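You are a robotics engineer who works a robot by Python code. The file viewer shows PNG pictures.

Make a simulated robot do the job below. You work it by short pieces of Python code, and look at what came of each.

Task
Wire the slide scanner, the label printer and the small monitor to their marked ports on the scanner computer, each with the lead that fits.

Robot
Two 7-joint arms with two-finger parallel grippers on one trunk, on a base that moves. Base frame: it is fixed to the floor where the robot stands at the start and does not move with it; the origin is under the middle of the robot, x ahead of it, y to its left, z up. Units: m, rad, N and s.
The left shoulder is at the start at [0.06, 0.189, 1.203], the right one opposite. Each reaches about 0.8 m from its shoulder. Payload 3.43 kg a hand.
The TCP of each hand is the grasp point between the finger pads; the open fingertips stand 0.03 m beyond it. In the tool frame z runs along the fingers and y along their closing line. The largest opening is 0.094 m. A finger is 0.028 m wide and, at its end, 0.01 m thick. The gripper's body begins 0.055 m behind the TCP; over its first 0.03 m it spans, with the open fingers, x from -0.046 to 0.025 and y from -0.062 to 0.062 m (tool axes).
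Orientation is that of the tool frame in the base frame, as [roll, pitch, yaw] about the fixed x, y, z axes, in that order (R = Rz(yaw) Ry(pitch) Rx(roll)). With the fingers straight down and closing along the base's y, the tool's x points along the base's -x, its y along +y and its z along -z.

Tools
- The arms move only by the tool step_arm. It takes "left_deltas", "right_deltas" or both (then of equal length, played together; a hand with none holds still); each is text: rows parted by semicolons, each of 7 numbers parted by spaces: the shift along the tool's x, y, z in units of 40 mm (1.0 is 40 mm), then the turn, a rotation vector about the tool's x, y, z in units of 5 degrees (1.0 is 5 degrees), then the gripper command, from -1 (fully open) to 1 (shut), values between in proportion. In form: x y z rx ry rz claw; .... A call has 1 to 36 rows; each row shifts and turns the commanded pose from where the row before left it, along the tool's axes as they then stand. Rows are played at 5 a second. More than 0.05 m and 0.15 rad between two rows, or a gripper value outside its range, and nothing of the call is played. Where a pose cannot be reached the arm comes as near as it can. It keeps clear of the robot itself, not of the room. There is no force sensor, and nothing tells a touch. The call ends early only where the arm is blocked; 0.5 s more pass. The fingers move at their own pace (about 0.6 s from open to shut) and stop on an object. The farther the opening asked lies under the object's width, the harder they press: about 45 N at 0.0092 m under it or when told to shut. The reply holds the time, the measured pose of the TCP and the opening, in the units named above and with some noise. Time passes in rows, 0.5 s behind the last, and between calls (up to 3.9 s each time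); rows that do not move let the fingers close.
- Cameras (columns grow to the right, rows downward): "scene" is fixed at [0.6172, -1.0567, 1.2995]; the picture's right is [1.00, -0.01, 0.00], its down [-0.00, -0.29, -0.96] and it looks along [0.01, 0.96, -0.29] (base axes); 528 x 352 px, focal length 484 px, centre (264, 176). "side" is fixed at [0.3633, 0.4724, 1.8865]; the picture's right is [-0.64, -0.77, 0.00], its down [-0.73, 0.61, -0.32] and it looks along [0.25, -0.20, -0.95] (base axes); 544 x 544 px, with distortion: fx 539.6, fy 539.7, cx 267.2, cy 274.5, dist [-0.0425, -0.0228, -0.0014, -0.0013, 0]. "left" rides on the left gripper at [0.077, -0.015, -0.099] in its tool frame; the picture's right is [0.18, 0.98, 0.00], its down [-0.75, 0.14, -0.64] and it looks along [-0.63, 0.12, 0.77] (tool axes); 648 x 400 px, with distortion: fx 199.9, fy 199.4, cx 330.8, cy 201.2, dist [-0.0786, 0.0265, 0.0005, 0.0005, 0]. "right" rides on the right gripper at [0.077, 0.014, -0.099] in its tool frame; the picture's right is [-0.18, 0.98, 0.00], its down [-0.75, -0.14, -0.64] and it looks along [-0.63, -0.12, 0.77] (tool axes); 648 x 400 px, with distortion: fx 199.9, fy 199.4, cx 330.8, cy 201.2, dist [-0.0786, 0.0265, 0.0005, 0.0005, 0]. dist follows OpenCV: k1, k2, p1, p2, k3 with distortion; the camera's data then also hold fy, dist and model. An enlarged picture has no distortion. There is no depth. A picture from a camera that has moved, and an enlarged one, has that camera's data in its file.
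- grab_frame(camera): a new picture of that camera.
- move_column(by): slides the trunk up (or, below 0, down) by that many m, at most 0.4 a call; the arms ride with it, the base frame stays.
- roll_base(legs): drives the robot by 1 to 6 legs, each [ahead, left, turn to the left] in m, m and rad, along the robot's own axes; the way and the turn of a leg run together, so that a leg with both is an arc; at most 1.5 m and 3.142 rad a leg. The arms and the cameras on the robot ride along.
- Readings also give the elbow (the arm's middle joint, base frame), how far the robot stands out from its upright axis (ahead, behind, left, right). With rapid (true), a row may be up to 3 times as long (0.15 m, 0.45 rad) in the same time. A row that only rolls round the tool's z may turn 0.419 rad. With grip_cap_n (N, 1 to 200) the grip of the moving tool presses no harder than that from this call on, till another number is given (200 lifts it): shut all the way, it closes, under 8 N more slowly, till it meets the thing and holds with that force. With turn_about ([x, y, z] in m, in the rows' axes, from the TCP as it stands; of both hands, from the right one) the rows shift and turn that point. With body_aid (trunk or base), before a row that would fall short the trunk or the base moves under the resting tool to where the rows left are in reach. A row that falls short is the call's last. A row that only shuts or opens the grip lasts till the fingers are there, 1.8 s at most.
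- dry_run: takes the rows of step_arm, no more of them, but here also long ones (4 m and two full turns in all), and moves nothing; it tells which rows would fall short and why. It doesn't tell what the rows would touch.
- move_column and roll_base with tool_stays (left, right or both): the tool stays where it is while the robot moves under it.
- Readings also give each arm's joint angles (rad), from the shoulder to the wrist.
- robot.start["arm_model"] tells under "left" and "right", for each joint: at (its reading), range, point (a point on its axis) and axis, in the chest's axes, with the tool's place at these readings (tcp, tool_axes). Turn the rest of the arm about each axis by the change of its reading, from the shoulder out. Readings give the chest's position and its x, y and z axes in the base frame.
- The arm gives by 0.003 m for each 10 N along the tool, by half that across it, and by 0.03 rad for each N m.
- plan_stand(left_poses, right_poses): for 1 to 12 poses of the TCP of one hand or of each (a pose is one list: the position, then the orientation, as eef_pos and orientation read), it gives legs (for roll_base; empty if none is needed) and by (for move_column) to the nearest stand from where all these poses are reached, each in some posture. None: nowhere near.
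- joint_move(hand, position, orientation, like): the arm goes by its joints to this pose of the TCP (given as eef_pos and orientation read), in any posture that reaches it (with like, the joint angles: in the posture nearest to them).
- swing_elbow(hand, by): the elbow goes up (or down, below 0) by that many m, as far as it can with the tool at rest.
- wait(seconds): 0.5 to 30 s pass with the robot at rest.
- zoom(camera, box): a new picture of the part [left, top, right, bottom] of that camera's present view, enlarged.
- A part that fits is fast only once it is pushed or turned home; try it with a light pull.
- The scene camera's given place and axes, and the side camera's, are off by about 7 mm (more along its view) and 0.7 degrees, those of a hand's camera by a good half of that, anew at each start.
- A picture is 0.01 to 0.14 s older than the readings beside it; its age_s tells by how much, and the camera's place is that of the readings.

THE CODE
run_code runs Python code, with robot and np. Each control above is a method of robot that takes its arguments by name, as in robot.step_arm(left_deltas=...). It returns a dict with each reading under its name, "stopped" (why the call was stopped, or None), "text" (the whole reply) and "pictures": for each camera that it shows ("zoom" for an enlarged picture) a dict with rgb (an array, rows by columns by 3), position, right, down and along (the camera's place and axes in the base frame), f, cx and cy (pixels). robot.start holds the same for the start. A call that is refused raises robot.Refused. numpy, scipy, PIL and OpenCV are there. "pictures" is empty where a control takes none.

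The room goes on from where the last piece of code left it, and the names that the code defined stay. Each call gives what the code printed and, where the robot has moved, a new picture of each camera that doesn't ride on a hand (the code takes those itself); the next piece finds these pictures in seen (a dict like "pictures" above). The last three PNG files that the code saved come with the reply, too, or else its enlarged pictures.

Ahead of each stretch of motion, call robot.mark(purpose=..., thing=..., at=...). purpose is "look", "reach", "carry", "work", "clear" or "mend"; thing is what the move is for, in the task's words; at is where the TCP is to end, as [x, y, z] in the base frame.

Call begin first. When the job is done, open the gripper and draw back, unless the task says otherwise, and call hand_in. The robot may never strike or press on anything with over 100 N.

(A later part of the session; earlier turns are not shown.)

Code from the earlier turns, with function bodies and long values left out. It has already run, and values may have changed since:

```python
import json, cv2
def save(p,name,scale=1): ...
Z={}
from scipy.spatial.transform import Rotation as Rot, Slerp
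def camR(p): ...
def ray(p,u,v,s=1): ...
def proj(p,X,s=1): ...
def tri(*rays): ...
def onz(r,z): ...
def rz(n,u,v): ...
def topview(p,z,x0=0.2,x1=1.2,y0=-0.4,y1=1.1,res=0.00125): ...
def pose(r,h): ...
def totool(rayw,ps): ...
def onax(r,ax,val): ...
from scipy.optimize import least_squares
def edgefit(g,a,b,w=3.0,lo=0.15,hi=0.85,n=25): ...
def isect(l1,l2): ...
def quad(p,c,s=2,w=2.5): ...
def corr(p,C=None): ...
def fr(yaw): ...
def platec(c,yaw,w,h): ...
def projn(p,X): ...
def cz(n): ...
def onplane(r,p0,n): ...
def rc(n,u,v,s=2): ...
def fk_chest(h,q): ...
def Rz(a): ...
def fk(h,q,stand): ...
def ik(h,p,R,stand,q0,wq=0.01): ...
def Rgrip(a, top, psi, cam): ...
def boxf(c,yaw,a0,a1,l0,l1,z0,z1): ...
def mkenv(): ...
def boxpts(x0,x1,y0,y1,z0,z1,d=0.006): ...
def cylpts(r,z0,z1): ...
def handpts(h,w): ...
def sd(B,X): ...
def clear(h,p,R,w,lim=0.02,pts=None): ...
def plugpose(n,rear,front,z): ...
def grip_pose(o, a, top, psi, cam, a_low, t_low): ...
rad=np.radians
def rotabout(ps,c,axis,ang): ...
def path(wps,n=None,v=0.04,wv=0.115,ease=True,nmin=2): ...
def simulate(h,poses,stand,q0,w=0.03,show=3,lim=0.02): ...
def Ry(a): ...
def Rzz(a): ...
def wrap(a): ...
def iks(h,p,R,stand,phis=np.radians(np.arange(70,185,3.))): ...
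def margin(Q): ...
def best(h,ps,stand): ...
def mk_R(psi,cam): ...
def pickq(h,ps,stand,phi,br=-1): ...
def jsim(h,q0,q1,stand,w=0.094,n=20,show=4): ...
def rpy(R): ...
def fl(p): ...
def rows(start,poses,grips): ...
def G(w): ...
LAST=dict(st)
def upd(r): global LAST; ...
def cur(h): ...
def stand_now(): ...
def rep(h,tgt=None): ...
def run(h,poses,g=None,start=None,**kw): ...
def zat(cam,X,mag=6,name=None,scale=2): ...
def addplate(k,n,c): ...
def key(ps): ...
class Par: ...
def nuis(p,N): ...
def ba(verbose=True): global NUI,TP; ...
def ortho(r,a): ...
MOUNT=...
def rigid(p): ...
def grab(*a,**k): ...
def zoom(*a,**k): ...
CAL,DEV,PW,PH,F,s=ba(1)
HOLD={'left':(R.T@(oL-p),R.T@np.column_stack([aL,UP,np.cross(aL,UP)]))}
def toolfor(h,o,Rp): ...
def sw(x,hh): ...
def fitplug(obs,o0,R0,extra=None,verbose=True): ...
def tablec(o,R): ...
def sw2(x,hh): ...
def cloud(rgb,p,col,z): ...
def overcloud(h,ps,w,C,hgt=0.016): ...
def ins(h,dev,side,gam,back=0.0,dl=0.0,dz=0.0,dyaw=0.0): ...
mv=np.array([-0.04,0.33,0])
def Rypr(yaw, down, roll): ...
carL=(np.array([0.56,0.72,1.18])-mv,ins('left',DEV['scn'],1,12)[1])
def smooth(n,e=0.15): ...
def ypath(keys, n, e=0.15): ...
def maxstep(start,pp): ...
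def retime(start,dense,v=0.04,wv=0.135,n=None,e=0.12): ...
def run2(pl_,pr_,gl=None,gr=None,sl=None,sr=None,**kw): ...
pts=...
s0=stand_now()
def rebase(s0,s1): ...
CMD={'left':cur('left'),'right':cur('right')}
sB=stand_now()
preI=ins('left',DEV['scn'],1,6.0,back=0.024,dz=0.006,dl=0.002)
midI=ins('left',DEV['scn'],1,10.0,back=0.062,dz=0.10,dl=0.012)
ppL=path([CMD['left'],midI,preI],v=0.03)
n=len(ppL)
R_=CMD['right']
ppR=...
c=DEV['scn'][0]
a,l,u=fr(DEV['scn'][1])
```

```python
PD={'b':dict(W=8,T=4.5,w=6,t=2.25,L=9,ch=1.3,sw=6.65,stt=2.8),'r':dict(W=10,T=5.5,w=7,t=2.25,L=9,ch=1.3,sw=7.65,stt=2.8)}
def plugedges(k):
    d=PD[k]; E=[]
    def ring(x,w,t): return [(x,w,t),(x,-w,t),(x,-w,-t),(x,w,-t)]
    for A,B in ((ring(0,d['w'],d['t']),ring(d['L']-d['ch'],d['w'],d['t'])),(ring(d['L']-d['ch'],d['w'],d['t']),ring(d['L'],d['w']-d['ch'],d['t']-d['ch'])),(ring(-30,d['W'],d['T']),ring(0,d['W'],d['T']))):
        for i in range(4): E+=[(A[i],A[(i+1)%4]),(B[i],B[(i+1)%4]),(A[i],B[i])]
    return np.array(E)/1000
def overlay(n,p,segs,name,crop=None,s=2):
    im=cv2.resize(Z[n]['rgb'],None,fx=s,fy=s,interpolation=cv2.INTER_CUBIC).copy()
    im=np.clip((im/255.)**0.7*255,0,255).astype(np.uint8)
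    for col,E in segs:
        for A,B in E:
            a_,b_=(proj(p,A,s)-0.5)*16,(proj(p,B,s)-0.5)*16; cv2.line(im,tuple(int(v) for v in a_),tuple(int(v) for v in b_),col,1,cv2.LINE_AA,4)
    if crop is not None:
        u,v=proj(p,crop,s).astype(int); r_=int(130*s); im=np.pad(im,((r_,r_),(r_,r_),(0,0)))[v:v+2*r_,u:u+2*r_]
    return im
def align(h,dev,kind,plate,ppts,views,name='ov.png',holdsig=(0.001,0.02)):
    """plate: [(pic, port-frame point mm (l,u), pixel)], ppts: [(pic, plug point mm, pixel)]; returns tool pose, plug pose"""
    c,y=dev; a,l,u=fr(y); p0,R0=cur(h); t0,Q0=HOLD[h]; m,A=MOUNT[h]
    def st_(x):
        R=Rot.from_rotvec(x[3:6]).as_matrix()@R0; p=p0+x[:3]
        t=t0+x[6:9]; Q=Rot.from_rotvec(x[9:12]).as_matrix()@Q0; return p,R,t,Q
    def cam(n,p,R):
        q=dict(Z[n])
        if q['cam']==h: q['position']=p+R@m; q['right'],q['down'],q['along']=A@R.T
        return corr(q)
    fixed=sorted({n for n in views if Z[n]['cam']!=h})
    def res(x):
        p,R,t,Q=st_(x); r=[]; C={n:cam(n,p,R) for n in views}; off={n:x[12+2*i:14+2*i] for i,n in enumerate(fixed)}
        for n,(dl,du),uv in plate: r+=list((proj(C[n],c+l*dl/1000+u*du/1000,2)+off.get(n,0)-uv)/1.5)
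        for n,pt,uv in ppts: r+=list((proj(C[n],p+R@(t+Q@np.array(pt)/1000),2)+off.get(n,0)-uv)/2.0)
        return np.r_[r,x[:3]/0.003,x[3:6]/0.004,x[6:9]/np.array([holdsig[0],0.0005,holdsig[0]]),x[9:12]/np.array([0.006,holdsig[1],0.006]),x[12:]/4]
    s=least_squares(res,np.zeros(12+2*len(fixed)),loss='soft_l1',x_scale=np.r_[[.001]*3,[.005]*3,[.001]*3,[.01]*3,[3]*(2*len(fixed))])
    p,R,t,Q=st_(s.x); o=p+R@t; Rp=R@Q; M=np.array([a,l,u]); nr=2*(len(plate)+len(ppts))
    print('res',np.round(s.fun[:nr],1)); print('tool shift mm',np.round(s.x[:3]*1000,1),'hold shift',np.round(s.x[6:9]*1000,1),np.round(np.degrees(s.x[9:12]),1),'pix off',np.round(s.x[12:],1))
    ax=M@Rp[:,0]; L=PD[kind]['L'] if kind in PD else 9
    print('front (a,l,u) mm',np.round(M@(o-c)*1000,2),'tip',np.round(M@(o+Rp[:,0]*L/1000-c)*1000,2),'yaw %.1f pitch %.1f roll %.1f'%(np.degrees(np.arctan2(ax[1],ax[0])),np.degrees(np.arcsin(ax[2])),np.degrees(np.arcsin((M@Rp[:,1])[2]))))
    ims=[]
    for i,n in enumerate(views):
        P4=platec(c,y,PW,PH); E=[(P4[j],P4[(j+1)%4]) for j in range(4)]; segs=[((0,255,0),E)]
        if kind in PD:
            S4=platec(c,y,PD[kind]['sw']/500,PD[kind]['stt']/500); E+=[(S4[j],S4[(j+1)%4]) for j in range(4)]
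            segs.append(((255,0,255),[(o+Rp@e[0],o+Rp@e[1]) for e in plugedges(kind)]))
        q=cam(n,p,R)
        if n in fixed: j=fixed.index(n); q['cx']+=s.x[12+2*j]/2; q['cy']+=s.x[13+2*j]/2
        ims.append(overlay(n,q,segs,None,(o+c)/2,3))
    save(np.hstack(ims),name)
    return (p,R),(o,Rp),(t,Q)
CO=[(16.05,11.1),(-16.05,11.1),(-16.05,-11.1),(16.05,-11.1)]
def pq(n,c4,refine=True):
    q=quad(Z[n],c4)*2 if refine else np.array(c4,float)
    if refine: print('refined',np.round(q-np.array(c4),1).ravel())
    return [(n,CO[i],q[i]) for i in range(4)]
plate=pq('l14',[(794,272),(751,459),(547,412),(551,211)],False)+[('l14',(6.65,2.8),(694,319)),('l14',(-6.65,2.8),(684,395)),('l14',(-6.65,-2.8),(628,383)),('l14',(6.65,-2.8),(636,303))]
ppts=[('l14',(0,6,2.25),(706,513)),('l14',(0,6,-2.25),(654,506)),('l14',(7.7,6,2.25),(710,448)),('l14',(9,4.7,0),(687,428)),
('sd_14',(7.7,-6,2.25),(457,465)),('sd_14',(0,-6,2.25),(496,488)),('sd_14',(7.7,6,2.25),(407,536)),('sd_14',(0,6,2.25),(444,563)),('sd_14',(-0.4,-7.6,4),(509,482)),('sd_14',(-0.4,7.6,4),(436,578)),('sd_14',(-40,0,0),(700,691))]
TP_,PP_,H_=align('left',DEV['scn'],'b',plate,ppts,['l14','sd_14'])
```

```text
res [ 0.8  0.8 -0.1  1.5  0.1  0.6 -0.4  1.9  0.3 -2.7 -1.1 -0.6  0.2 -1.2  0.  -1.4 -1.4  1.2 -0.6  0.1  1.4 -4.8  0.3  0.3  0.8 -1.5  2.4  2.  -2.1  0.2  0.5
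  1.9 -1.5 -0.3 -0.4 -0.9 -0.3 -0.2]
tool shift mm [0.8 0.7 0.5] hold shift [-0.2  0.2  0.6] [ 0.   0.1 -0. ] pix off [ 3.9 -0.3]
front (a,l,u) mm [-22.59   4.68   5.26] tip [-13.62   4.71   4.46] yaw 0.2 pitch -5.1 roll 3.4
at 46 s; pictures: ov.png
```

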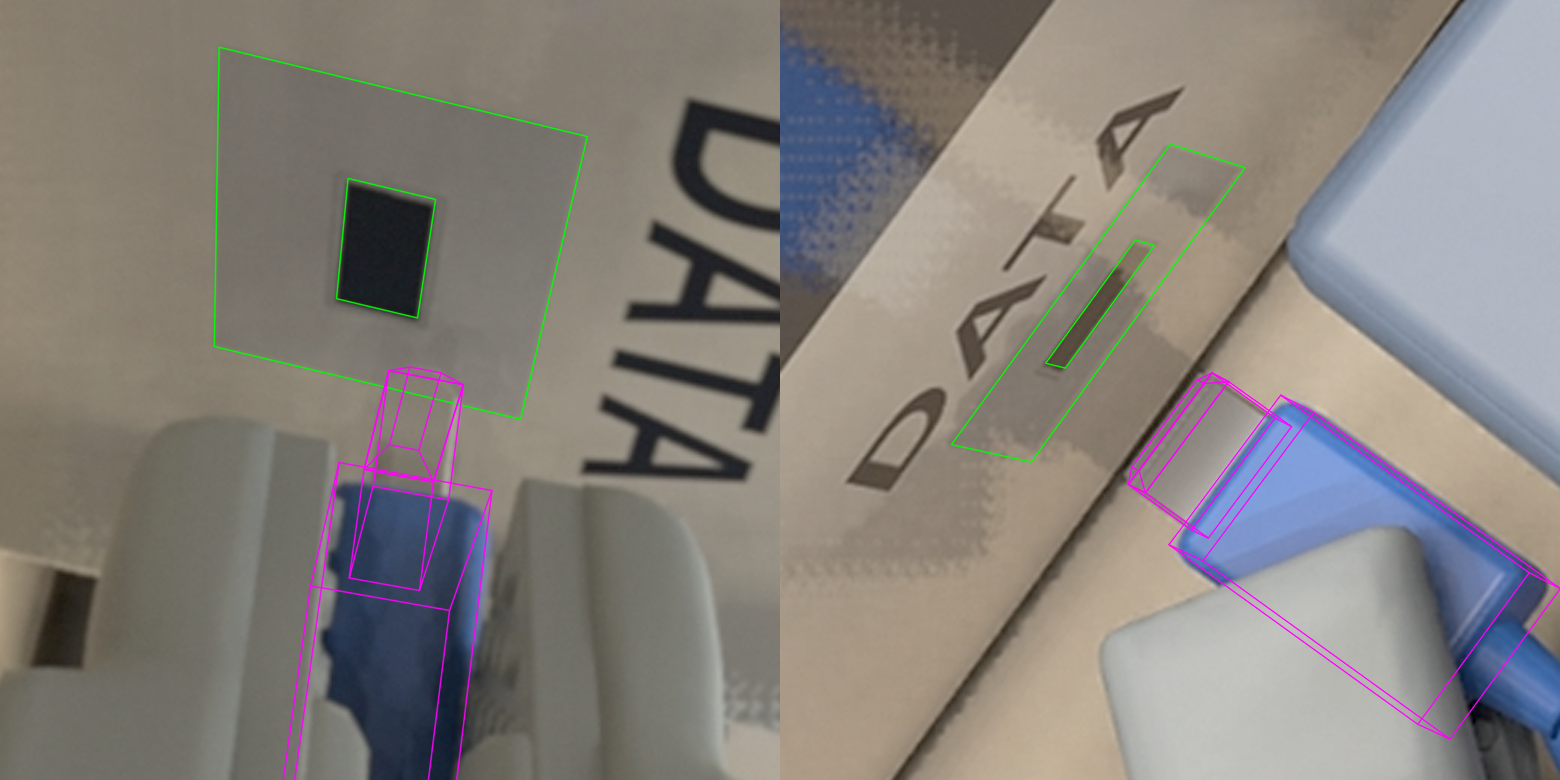

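```python
HOLD['left']=H_; CMD['left']=TP_
def go(h,poses,g=None,**kw):
    r=run(h,poses,g,start=CMD[h],**kw); CMD[h]=poses[-1]; return r
GAM=4.8
t1=ins('left',DEV['scn'],1,GAM,back=0.0112,dz=0.0004)
print(clear('left',*t1,0.009))
go('left',path([CMD['left'],t1],n=4))
zat('left',c-a*0.004,6,'l15'); zat('side',c-a*0.012,10,'sd_15')
```

```text
{'fing-scanner': 13.9, 'body-table': 2.9, 'wrist-table': 15.8, 'cam-table': 17.1, 'wj-table': 9.2}
left p=[0.6062 0.6915 0.844 ] w=0.0086 q=[ 1.02  1.31  0.89  0.74 -1.35 -1.44 -1.38] err mm [-0.5 -1.7 -0.2] deg [ 0.02 -0.06 -0.08] | stand [0.1697 0.2691 0.002  1.2006] t 47.2 stopped None
at 47 s; pictures: scene, side, l15.png, sd_15.png
```

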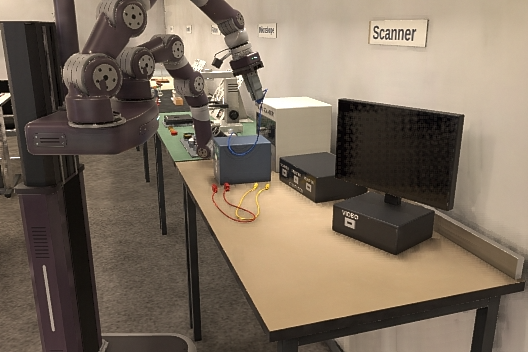

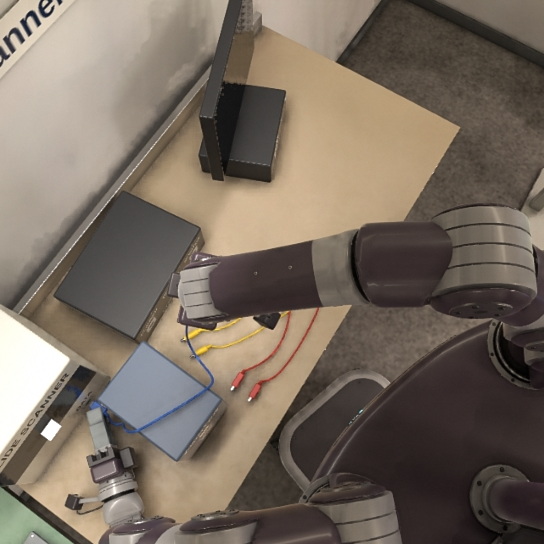

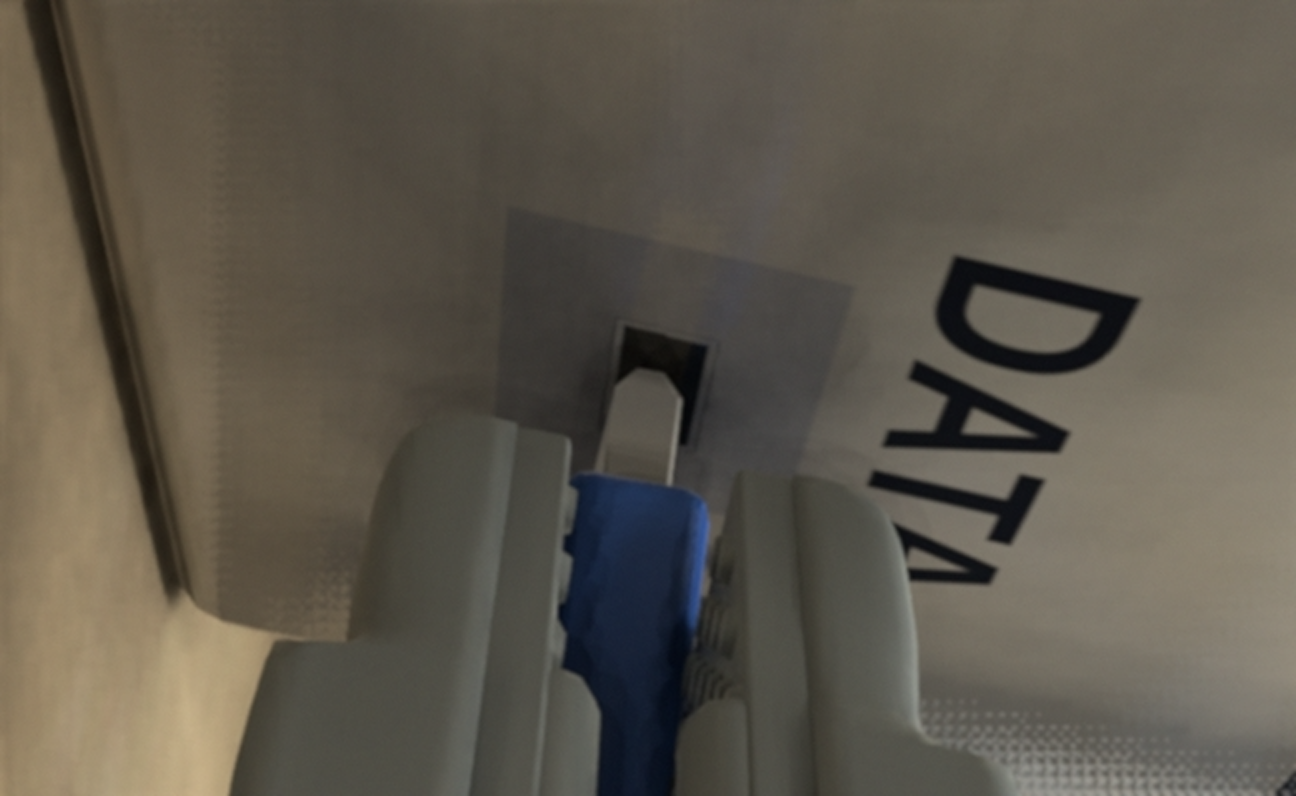

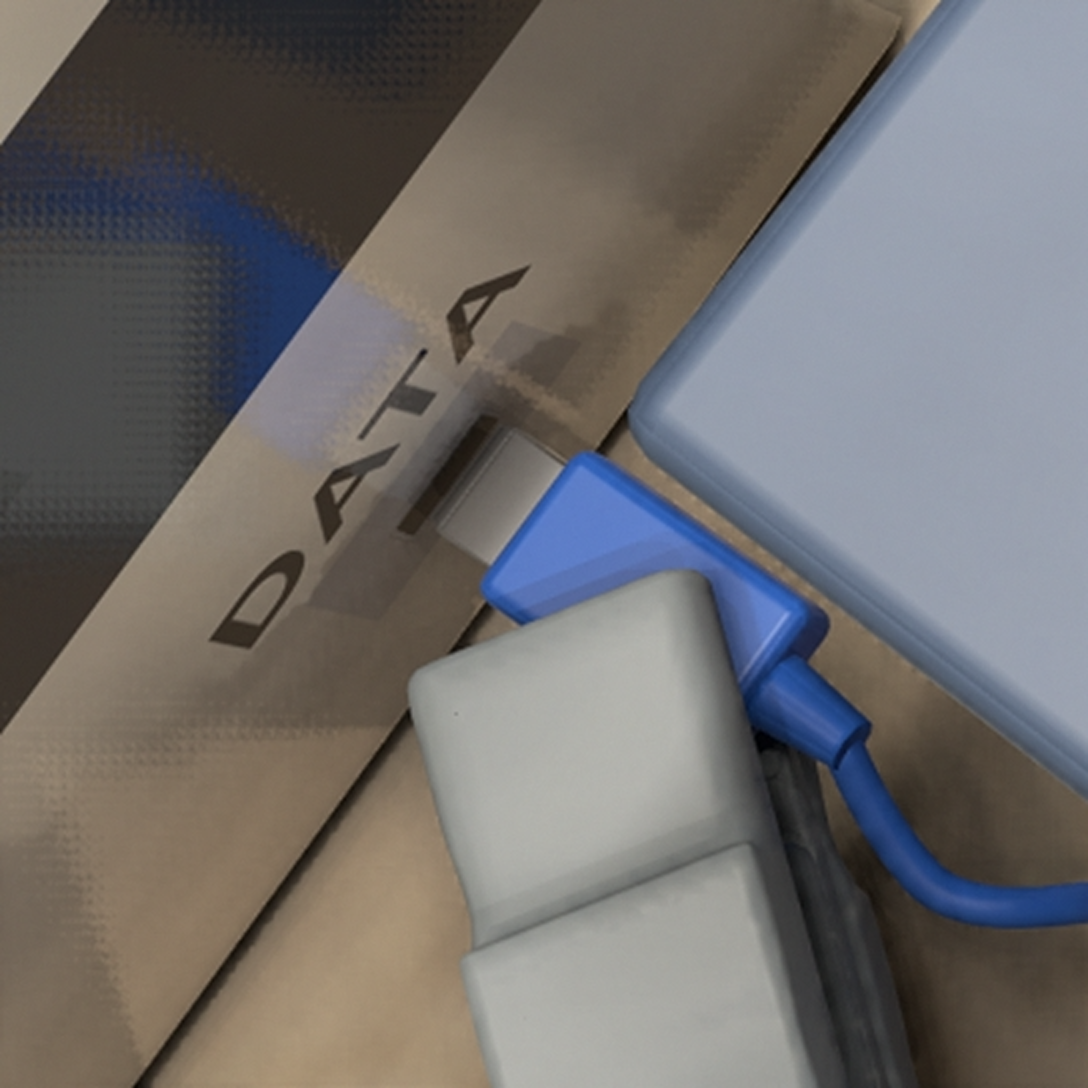

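```python
plate=[('l15',CO[0],(855,287)),('l15',CO[3],(508,206)),('l15',(6.5,2.75),(708,346)),('l15',(6.5,-2.75),(624,326)),('l15',(-6.5,2.75),(688,444)),
('sd_15',CO[0],(308,604)),('sd_15',CO[3],(381,620)),('sd_15',CO[1],(512,322)),('sd_15',CO[2],(581,342)),('sd_15',(6.5,2.75),(397,530)),('sd_15',(-6.5,2.75),(481,414))]
ppts=[('l15',(7.7,6,2.25),(681,398)),('l15',(7.7,6,-2.25),(614,389)),('l15',(9,4.7,0),(649,369)),
('sd_15',(7.7,-6,2.25),(514,430)),('sd_15',(0,-6,2.25),(567,462)),('sd_15',(7.7,6,2.25),(438,531)),('sd_15',(0,6,2.25),(492,567)),('sd_15',(-40,0,0),(853,745))]
TP_,PP_,H_=align('left',DEV['scn'],'b',plate,ppts,['l15','sd_15'],holdsig=(0.0006,0.01))
```

```text
res [ 0.7  1.7 -0.6  2.5 -0.4 -1.4  1.4 -0.3 -1.5 -0.3 -1.6  0.7  0.1  1.   0.4 -0.6  1.5  0.8 -0.8 -2.  -1.4 -0.8  0.4 -1.6  0.6 -3.3 -0.5  6.3 -0.4 -3.3  2.9
  1.9 -1.6 -1.4  1.3  1.9  0.8  0.1]
tool shift mm [ 1.7  0.8 -0.2] hold shift [-0.4 -0.1 -0.3] [ 0.1 -0.  -0.2] pix off [1.8 1.1]
front (a,l,u) mm [-10.83  -1.29  -0.19] tip [-1.86 -1.26 -0.85] yaw 0.2 pitch -4.2 roll 2.8
at 47 s; pictures: ov.png
```

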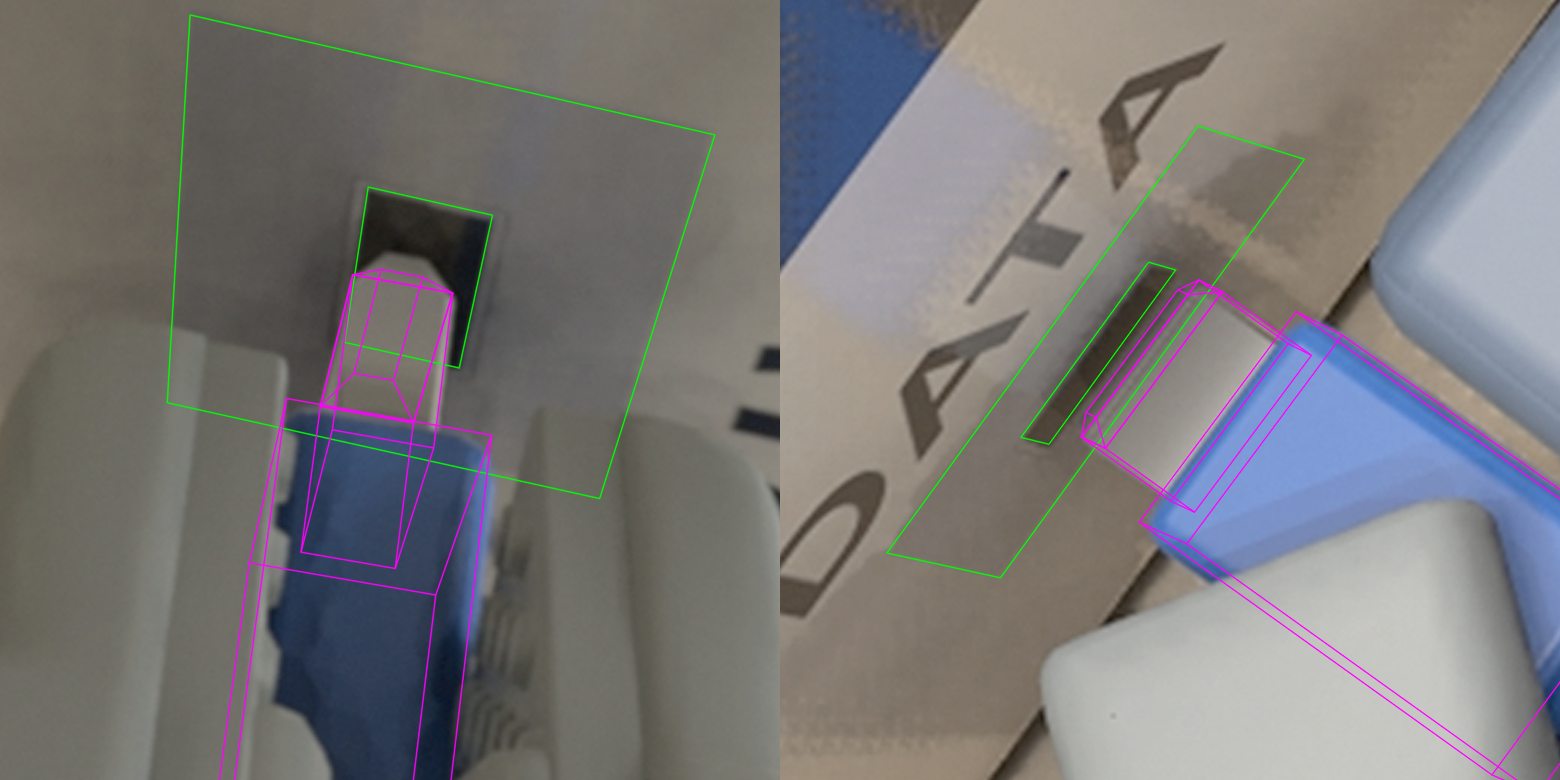

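```python
def shift(n1,n2,X,r_=40):
    u,v=proj(corr(Z[n1]),X).astype(int); g1=Z[n1]['rgb'].astype(np.float32).mean(2); g2=Z[n2]['rgb'].astype(np.float32).mean(2)
    du,dv=Z[n2]['cx']-Z[n1]['cx'],Z[n2]['cy']-Z[n1]['cy']
    T=g1[max(v-r_,0):v+r_,max(u-r_,0):u+r_]; m=cv2.matchTemplate(g2,T,cv2.TM_CCOEFF_NORMED); j,i=np.unravel_index(m.argmax(),m.shape)
    sx=(m[j,i+1]-m[j,i-1])/(2*(2*m[j,i]-m[j,i+1]-m[j,i-1])); sy=(m[j+1,i]-m[j-1,i])/(2*(2*m[j,i]-m[j+1,i]-m[j-1,i]))
    d=np.linalg.norm(X-Z[n1]['position'])/Z[n1]['f']*1000
    return np.round(np.array([i+sx-max(u-r_,0)-du,j+sy-max(v-r_,0)-dv])*d,2),round(float(m.max()),2)
zat('side',c-a*0.012,10,'sd_15b',0); print(shift('sd_15','sd_15b',c-a*0.02,60))
```

```text
(array([0., 0.]), 1.0)
at 47 s; pictures: 172_zoom.png
```

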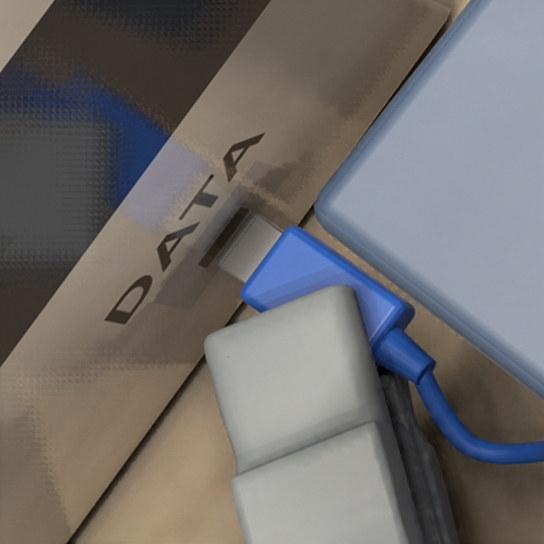

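```python
HOLD['left']=H_; CMD['left']=TP_
robot.mark(purpose='work',thing='blue lead, plug into the slide scanner',at=fl(ins('left',DEV['scn'],1,GAM)[0]))
pp=[ins('left',DEV['scn'],1,GAM,back=b_,dz=0.0004) for b_ in (0.0107,0.0100,0.0085,0.0065,0.0045)]
go('left',pp)
zat('left',c-a*0.004,6,'l16'); zat('side',c-a*0.012,10,'sd_16')
print(shift('sd_15','sd_16',c-a*0.03,50))
```

```text
left p=[0.6108 0.6943 0.8439] w=0.0086 q=[ 1.02  1.33  0.87  0.73 -1.35 -1.44 -1.37] err mm [-2.8 -1.2 -0.3] deg [-0.32 -0.17 -0.27] | stand [0.1697 0.2691 0.002  1.2022] t 48.4 stopped None
(array([-4.21, -0.25]), 0.99)
at 48 s; pictures: scene, side, l16.png, sd_16.png
```

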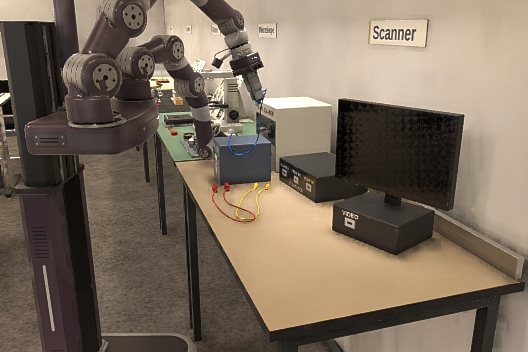

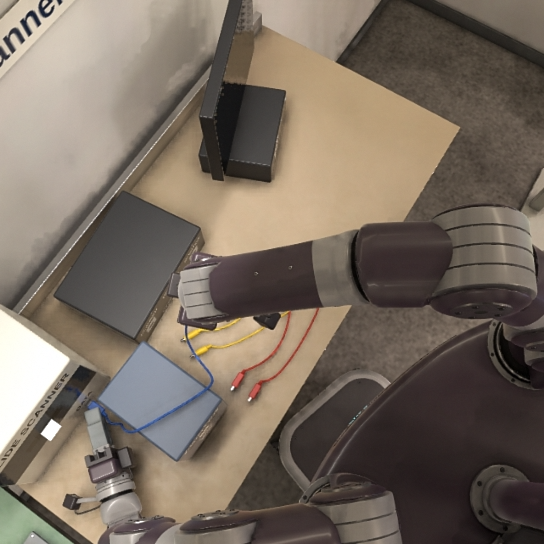

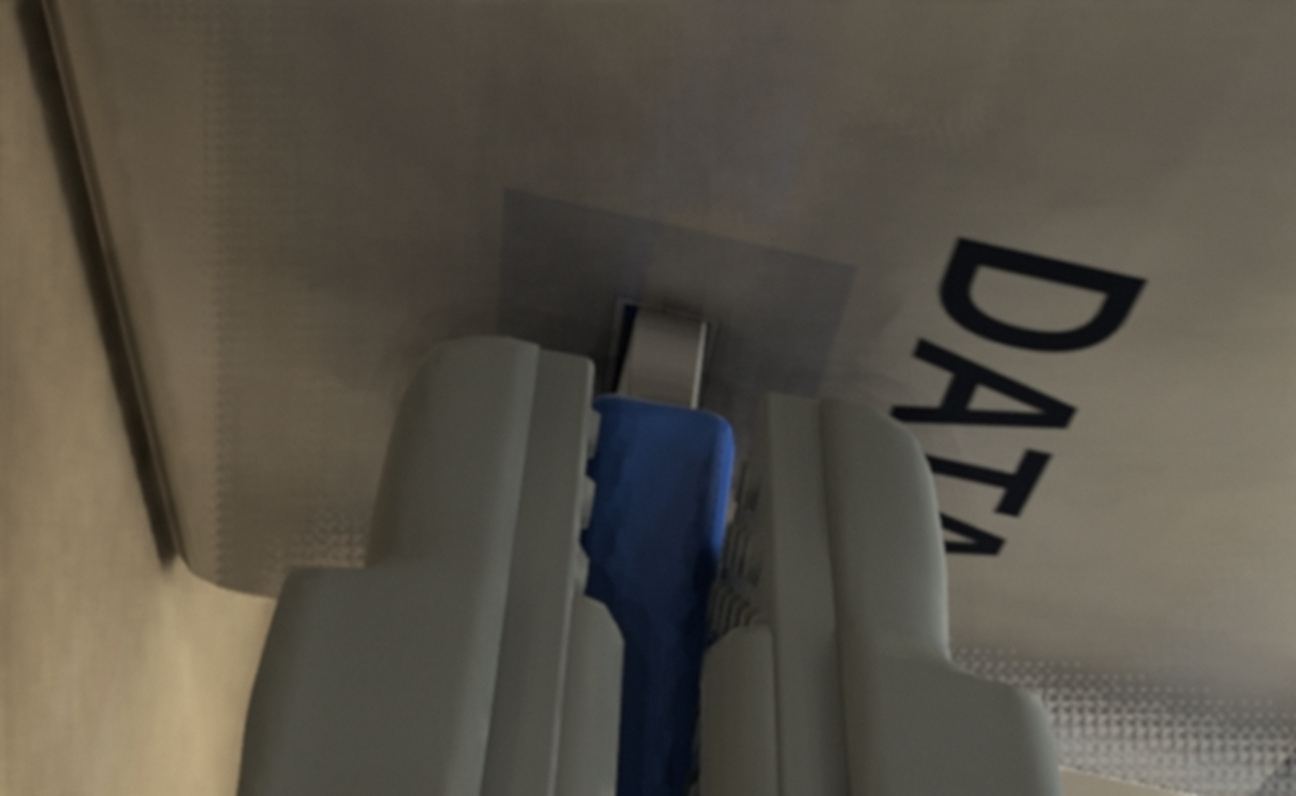

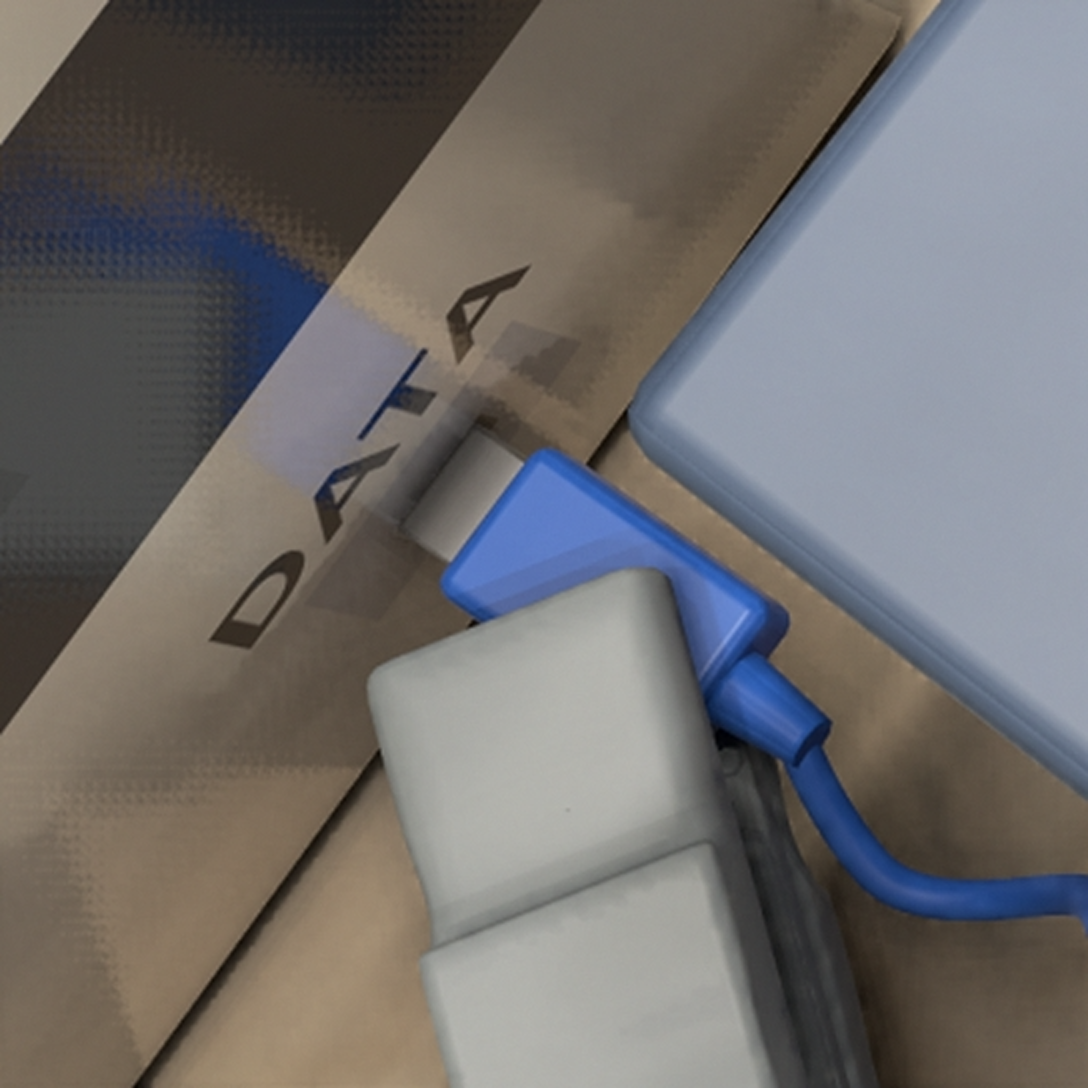

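```python
PD['b'].update(L=9.5,ch=1.5,sw=6.5,stt=2.75)
plate=[('l16',CO[0],(859,267)),('l16',CO[3],(505,186)),('l16',(6.5,-2.75),(624,304)),
('sd_16',CO[0],(308,604)),('sd_16',CO[3],(381,620)),('sd_16',CO[1],(512,322)),('sd_16',CO[2],(581,342))]
ppts=[('l16',(2.4,6,2.25),(694,409)),('l16',(2.4,6,-2.25),(621,396)),
('sd_16',(0,-6,2.25),(526,459)),('sd_16',(0,6,2.25),(452,564)),('sd_16',(-40,0,0),(813,742))]
TP2,PP_,H2=align('left',DEV['scn'],'b',plate,ppts,['l16','sd_16'],holdsig=(0.0003,0.005))
```

```text
res [-0.4  2.1 -1.   2.2  0.6 -1.2 -2.8  0.1 -1.1  0.4 -0.8 -1.3  0.3  0.2  0.1 -7.   2.3 -6.5  4.8  0.3  2.4  0.2  1.2 -0.3]
tool shift mm [0.1 0.8 0.3] hold shift [-0.4 -0.1 -0.3] [ 0.1 -0.1 -0.2] pix off [-0.   0.1]
front (a,l,u) mm [-7.79  0.09  0.57] tip [ 1.68  0.05 -0.11] yaw -0.2 pitch -4.1 roll 2.2
at 48 s; pictures: ov.png
```

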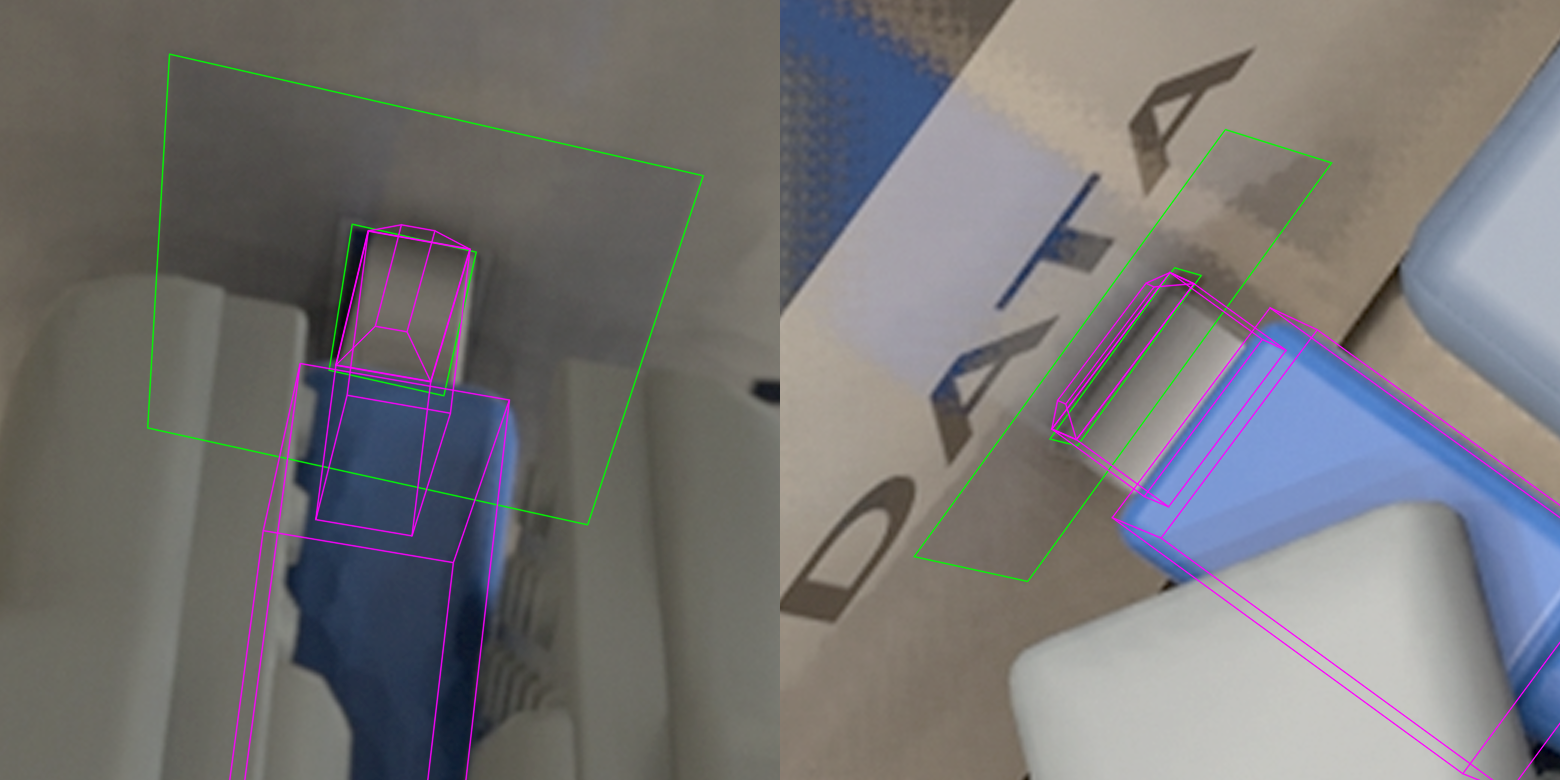

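```python
def nudge(h,dev,steps,g=None,**kw):
    a,l,u=fr(dev[1]); p,R=CMD[h]
    return go(h,[(p+(a*s_[0]+l*s_[1]+u*s_[2])/1000,R) for s_ in steps],g,**kw)
nudge('left',DEV['scn'],[(-0.5,-0.9,-0.5),(0,-1.0,-0.6),(2,-1.0,-0.6),(4,-1.1,-0.6),(6,-1.3,-0.6)])
zat('left',c-a*0.004,6,'l17'); zat('side',c-a*0.012,10,'sd_17')
print(shift('sd_15','sd_17',c-a*0.03,50))
```

```text
left p=[0.6121 0.6954 0.845 ] w=0.0086 q=[ 1.01  1.34  0.86  0.72 -1.35 -1.44 -1.36] err mm [-7.6 -0.7  1.4] deg [-0.32 -0.17 -0.33] | stand [0.1696 0.2691 0.002  1.2005] t 49.5 stopped None
(array([-5.79, -1.97]), 0.99)
at 50 s; pictures: scene, side, l17.png, sd_17.png
```

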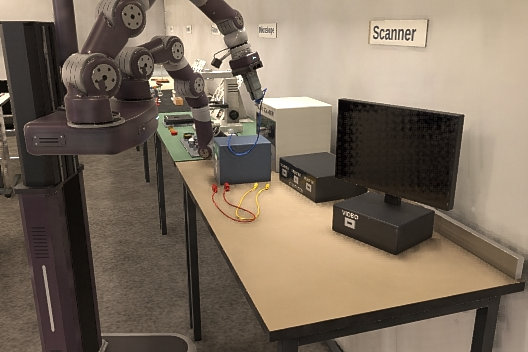

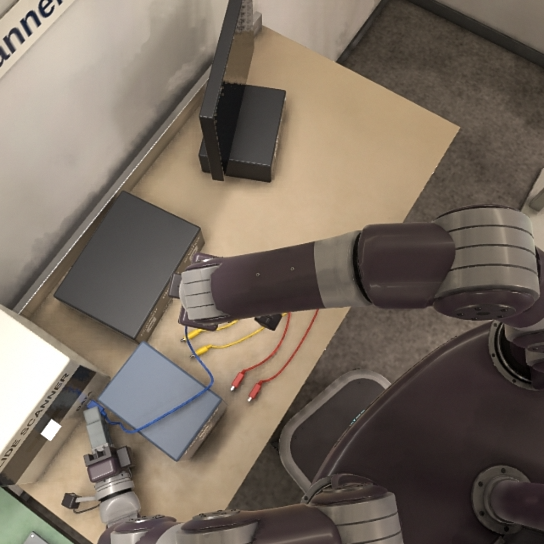

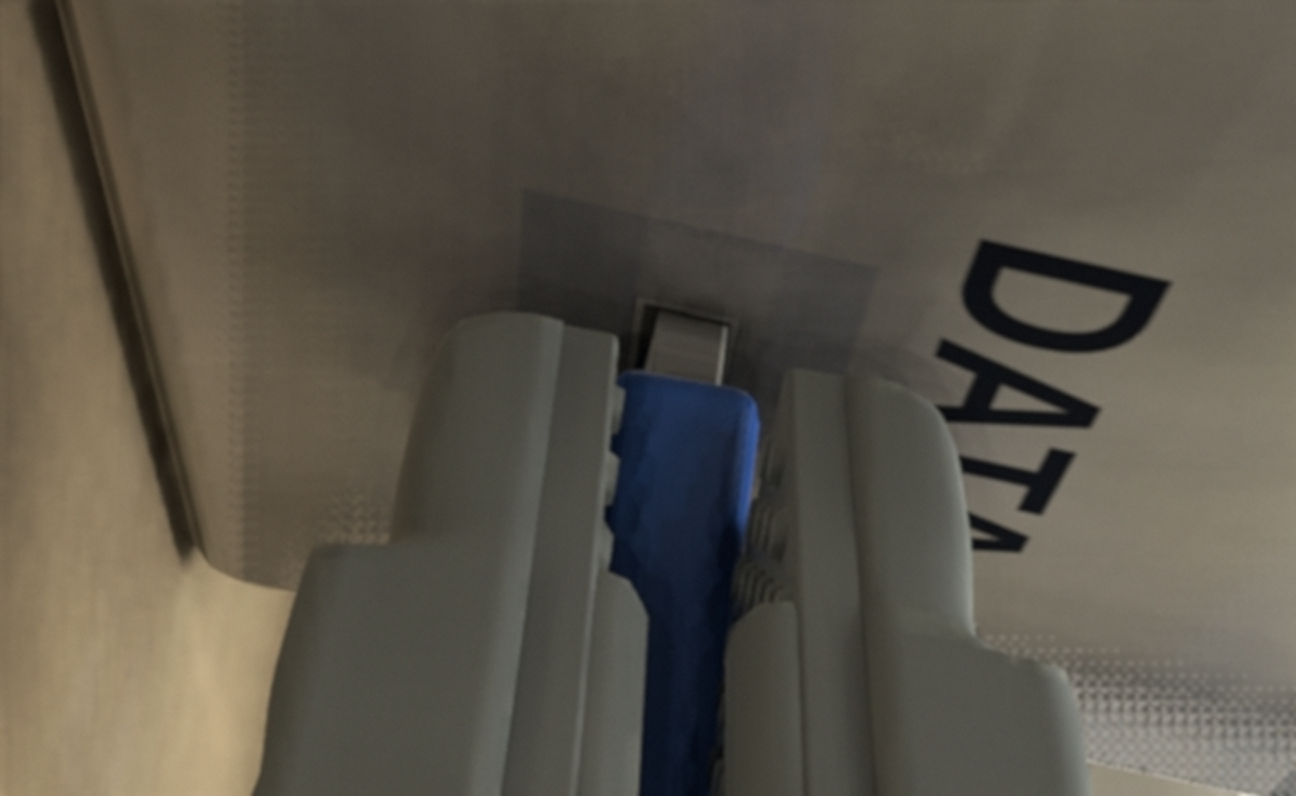

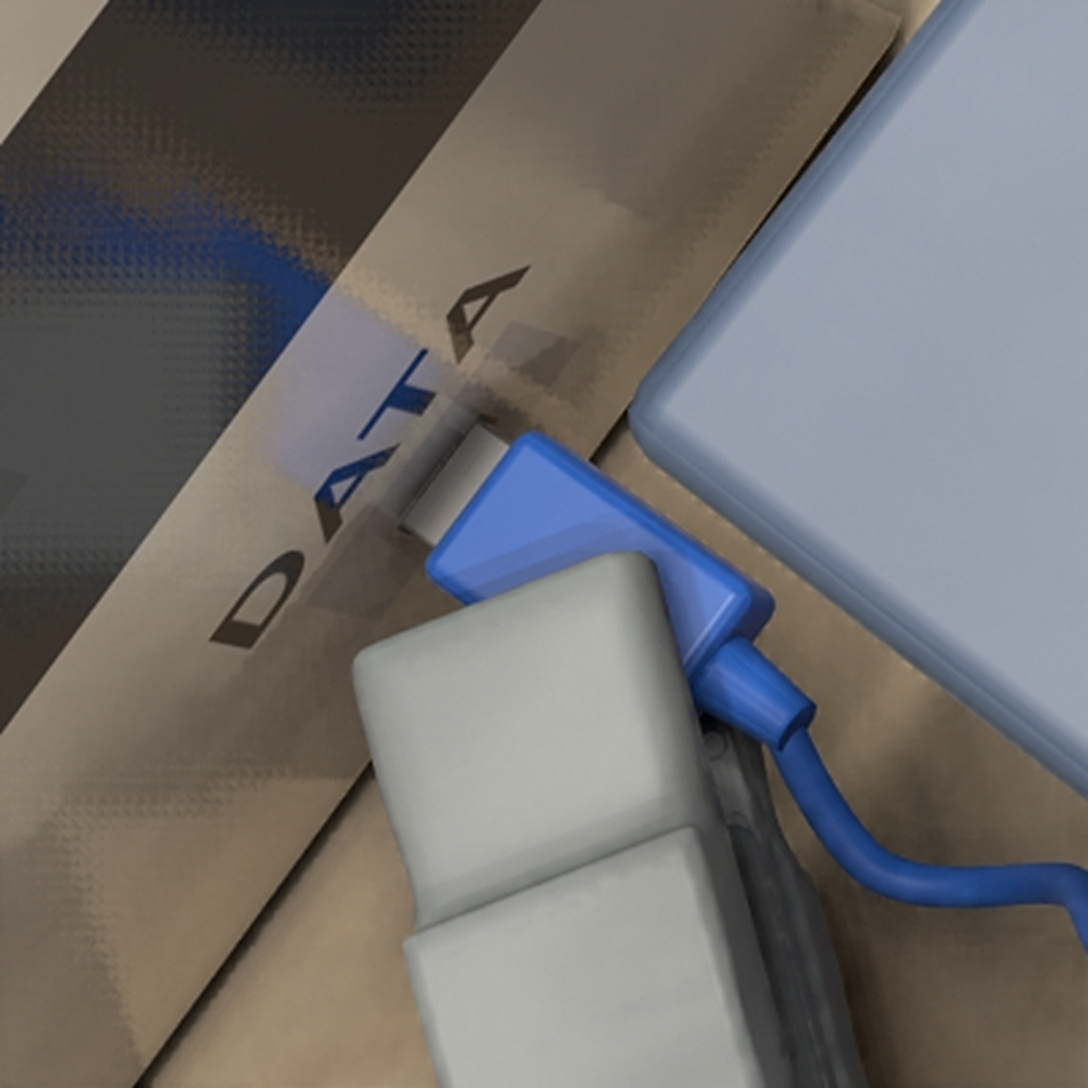

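```python
p,R=CMD['left']; o_=p+R@HOLD['left'][0]
t2=rotabout(CMD['left'],o_,R[:,0],rad(-0.4))
go('left',[t2,t2,t2],grip_cap_n=18)
zat('left',c-a*0.004,6,'l18'); zat('side',c-a*0.012,10,'sd_18')
print(shift('sd_15','sd_18',c-a*0.03,50))
```

```text
left p=[0.6145 0.695  0.8438] w=0.0093 q=[ 1.01  1.34  0.86  0.72 -1.34 -1.44 -1.36] err mm [-5.1 -1.1  0.5] deg [-0.19  0.21 -0.27] | stand [0.1697 0.2691 0.002  1.2005] t 50.2 stopped None
(array([-6.6 , -2.63]), 0.99)
at 50 s; pictures: scene, side, l18.png, sd_18.png
```

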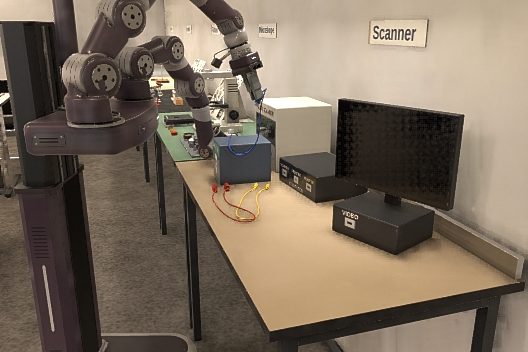

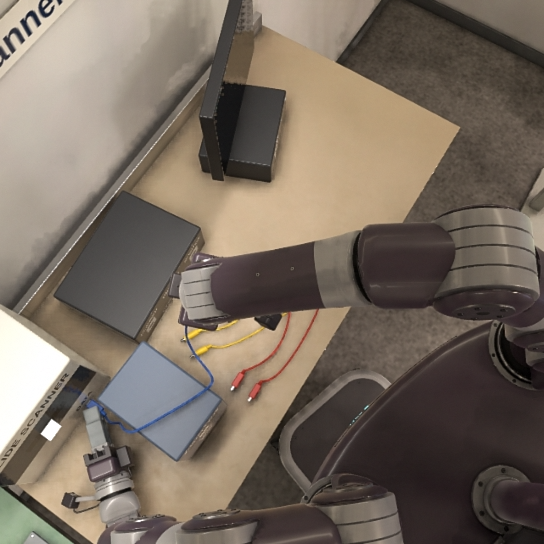

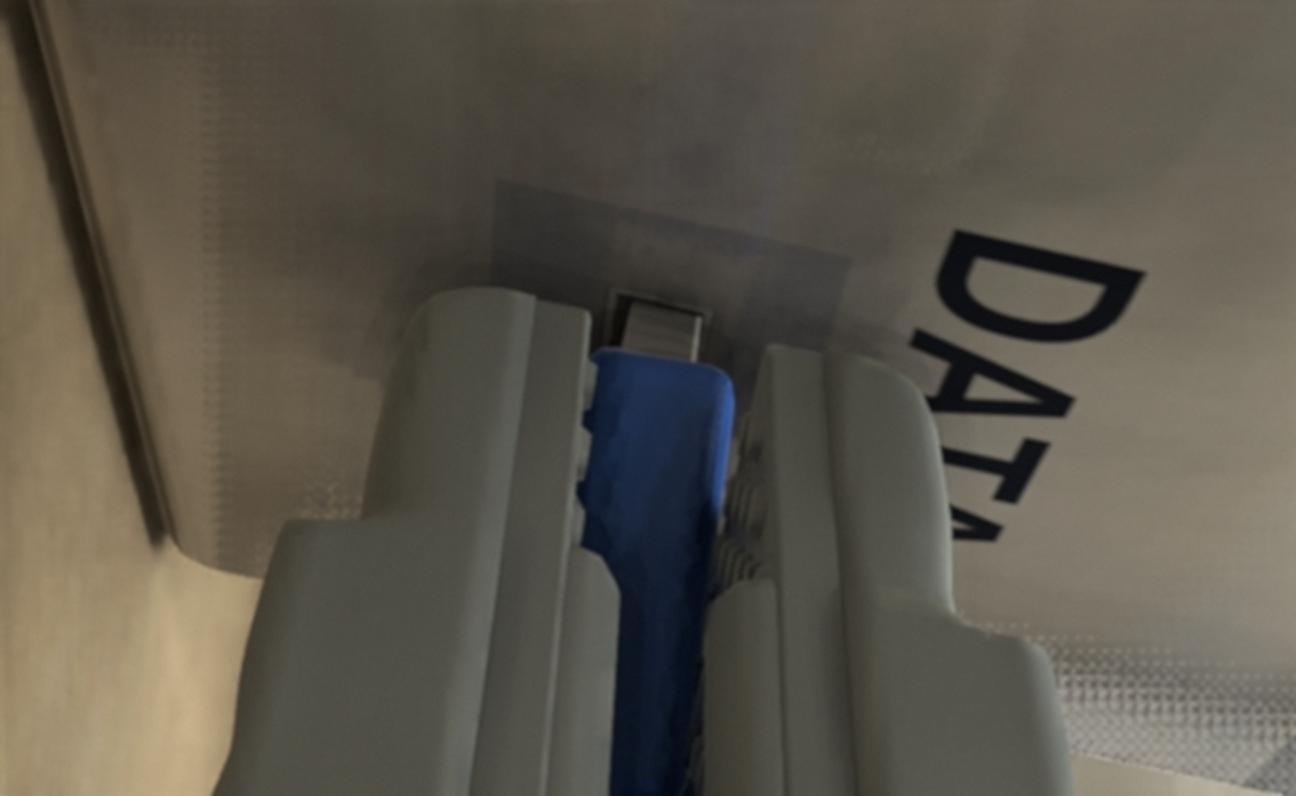

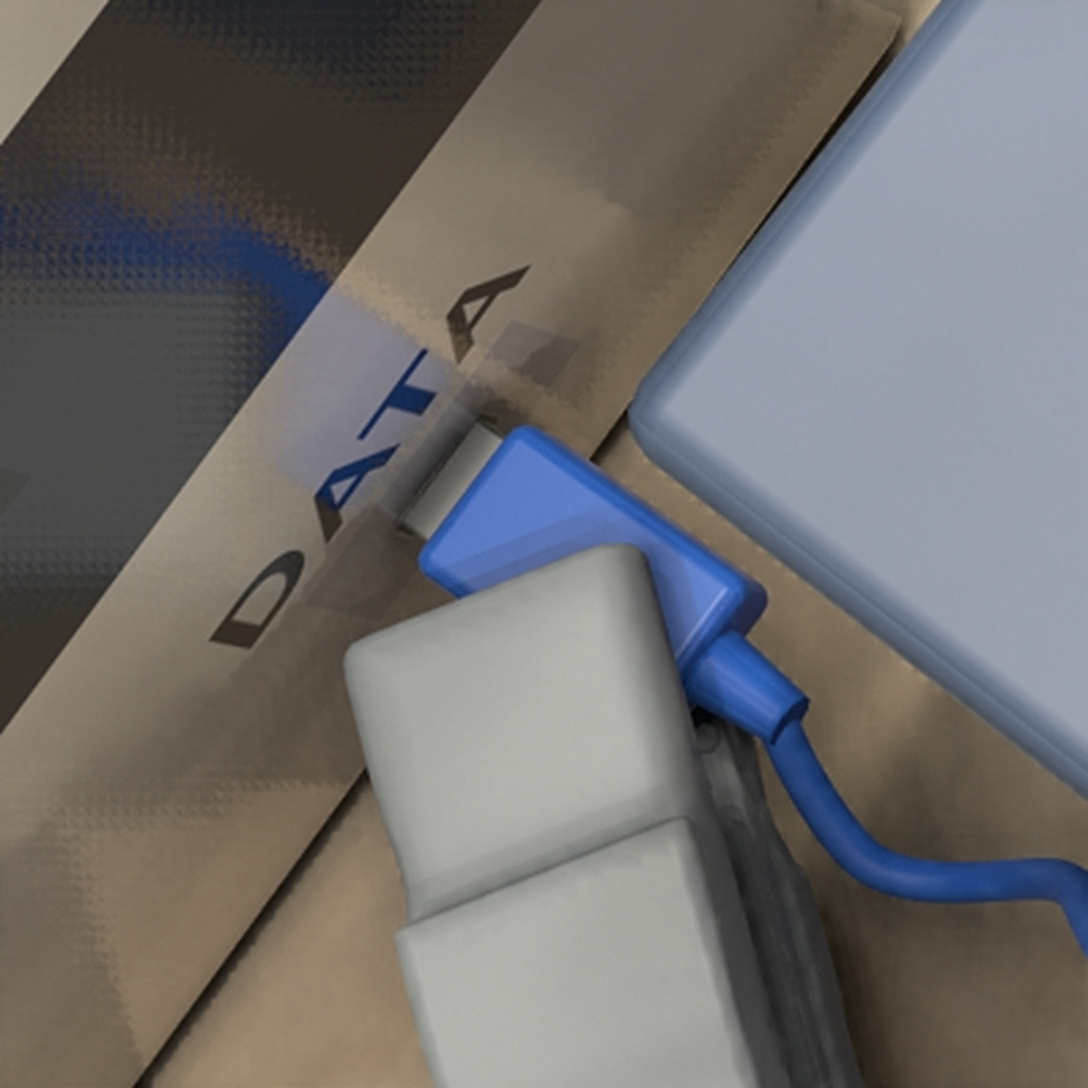

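```python
nudge('left',DEV['scn'],[(1.5,-0.2,-0.1),(3,-0.3,-0.2),(4.5,-0.4,-0.2),(6,-0.5,-0.2),(6,-0.5,-0.2)],grip_cap_n=28)
zat('left',c-a*0.004,6,'l19'); zat('side',c-a*0.012,10,'sd_19')
print(shift('sd_15','sd_19',c-a*0.03,50))
```

```text
left p=[0.6172 0.6974 0.843 ] w=0.0087 q=[ 1.    1.35  0.84  0.71 -1.34 -1.44 -1.34] err mm [-8.3  0.  -0.1] deg [-0.09  0.35 -0.44] | stand [0.1696 0.2691 0.002  1.2017] t 51.6 stopped None
(array([-10.02,  -5.2 ]), 0.99)
at 52 s; pictures: scene, side, l19.png, sd_19.png
```

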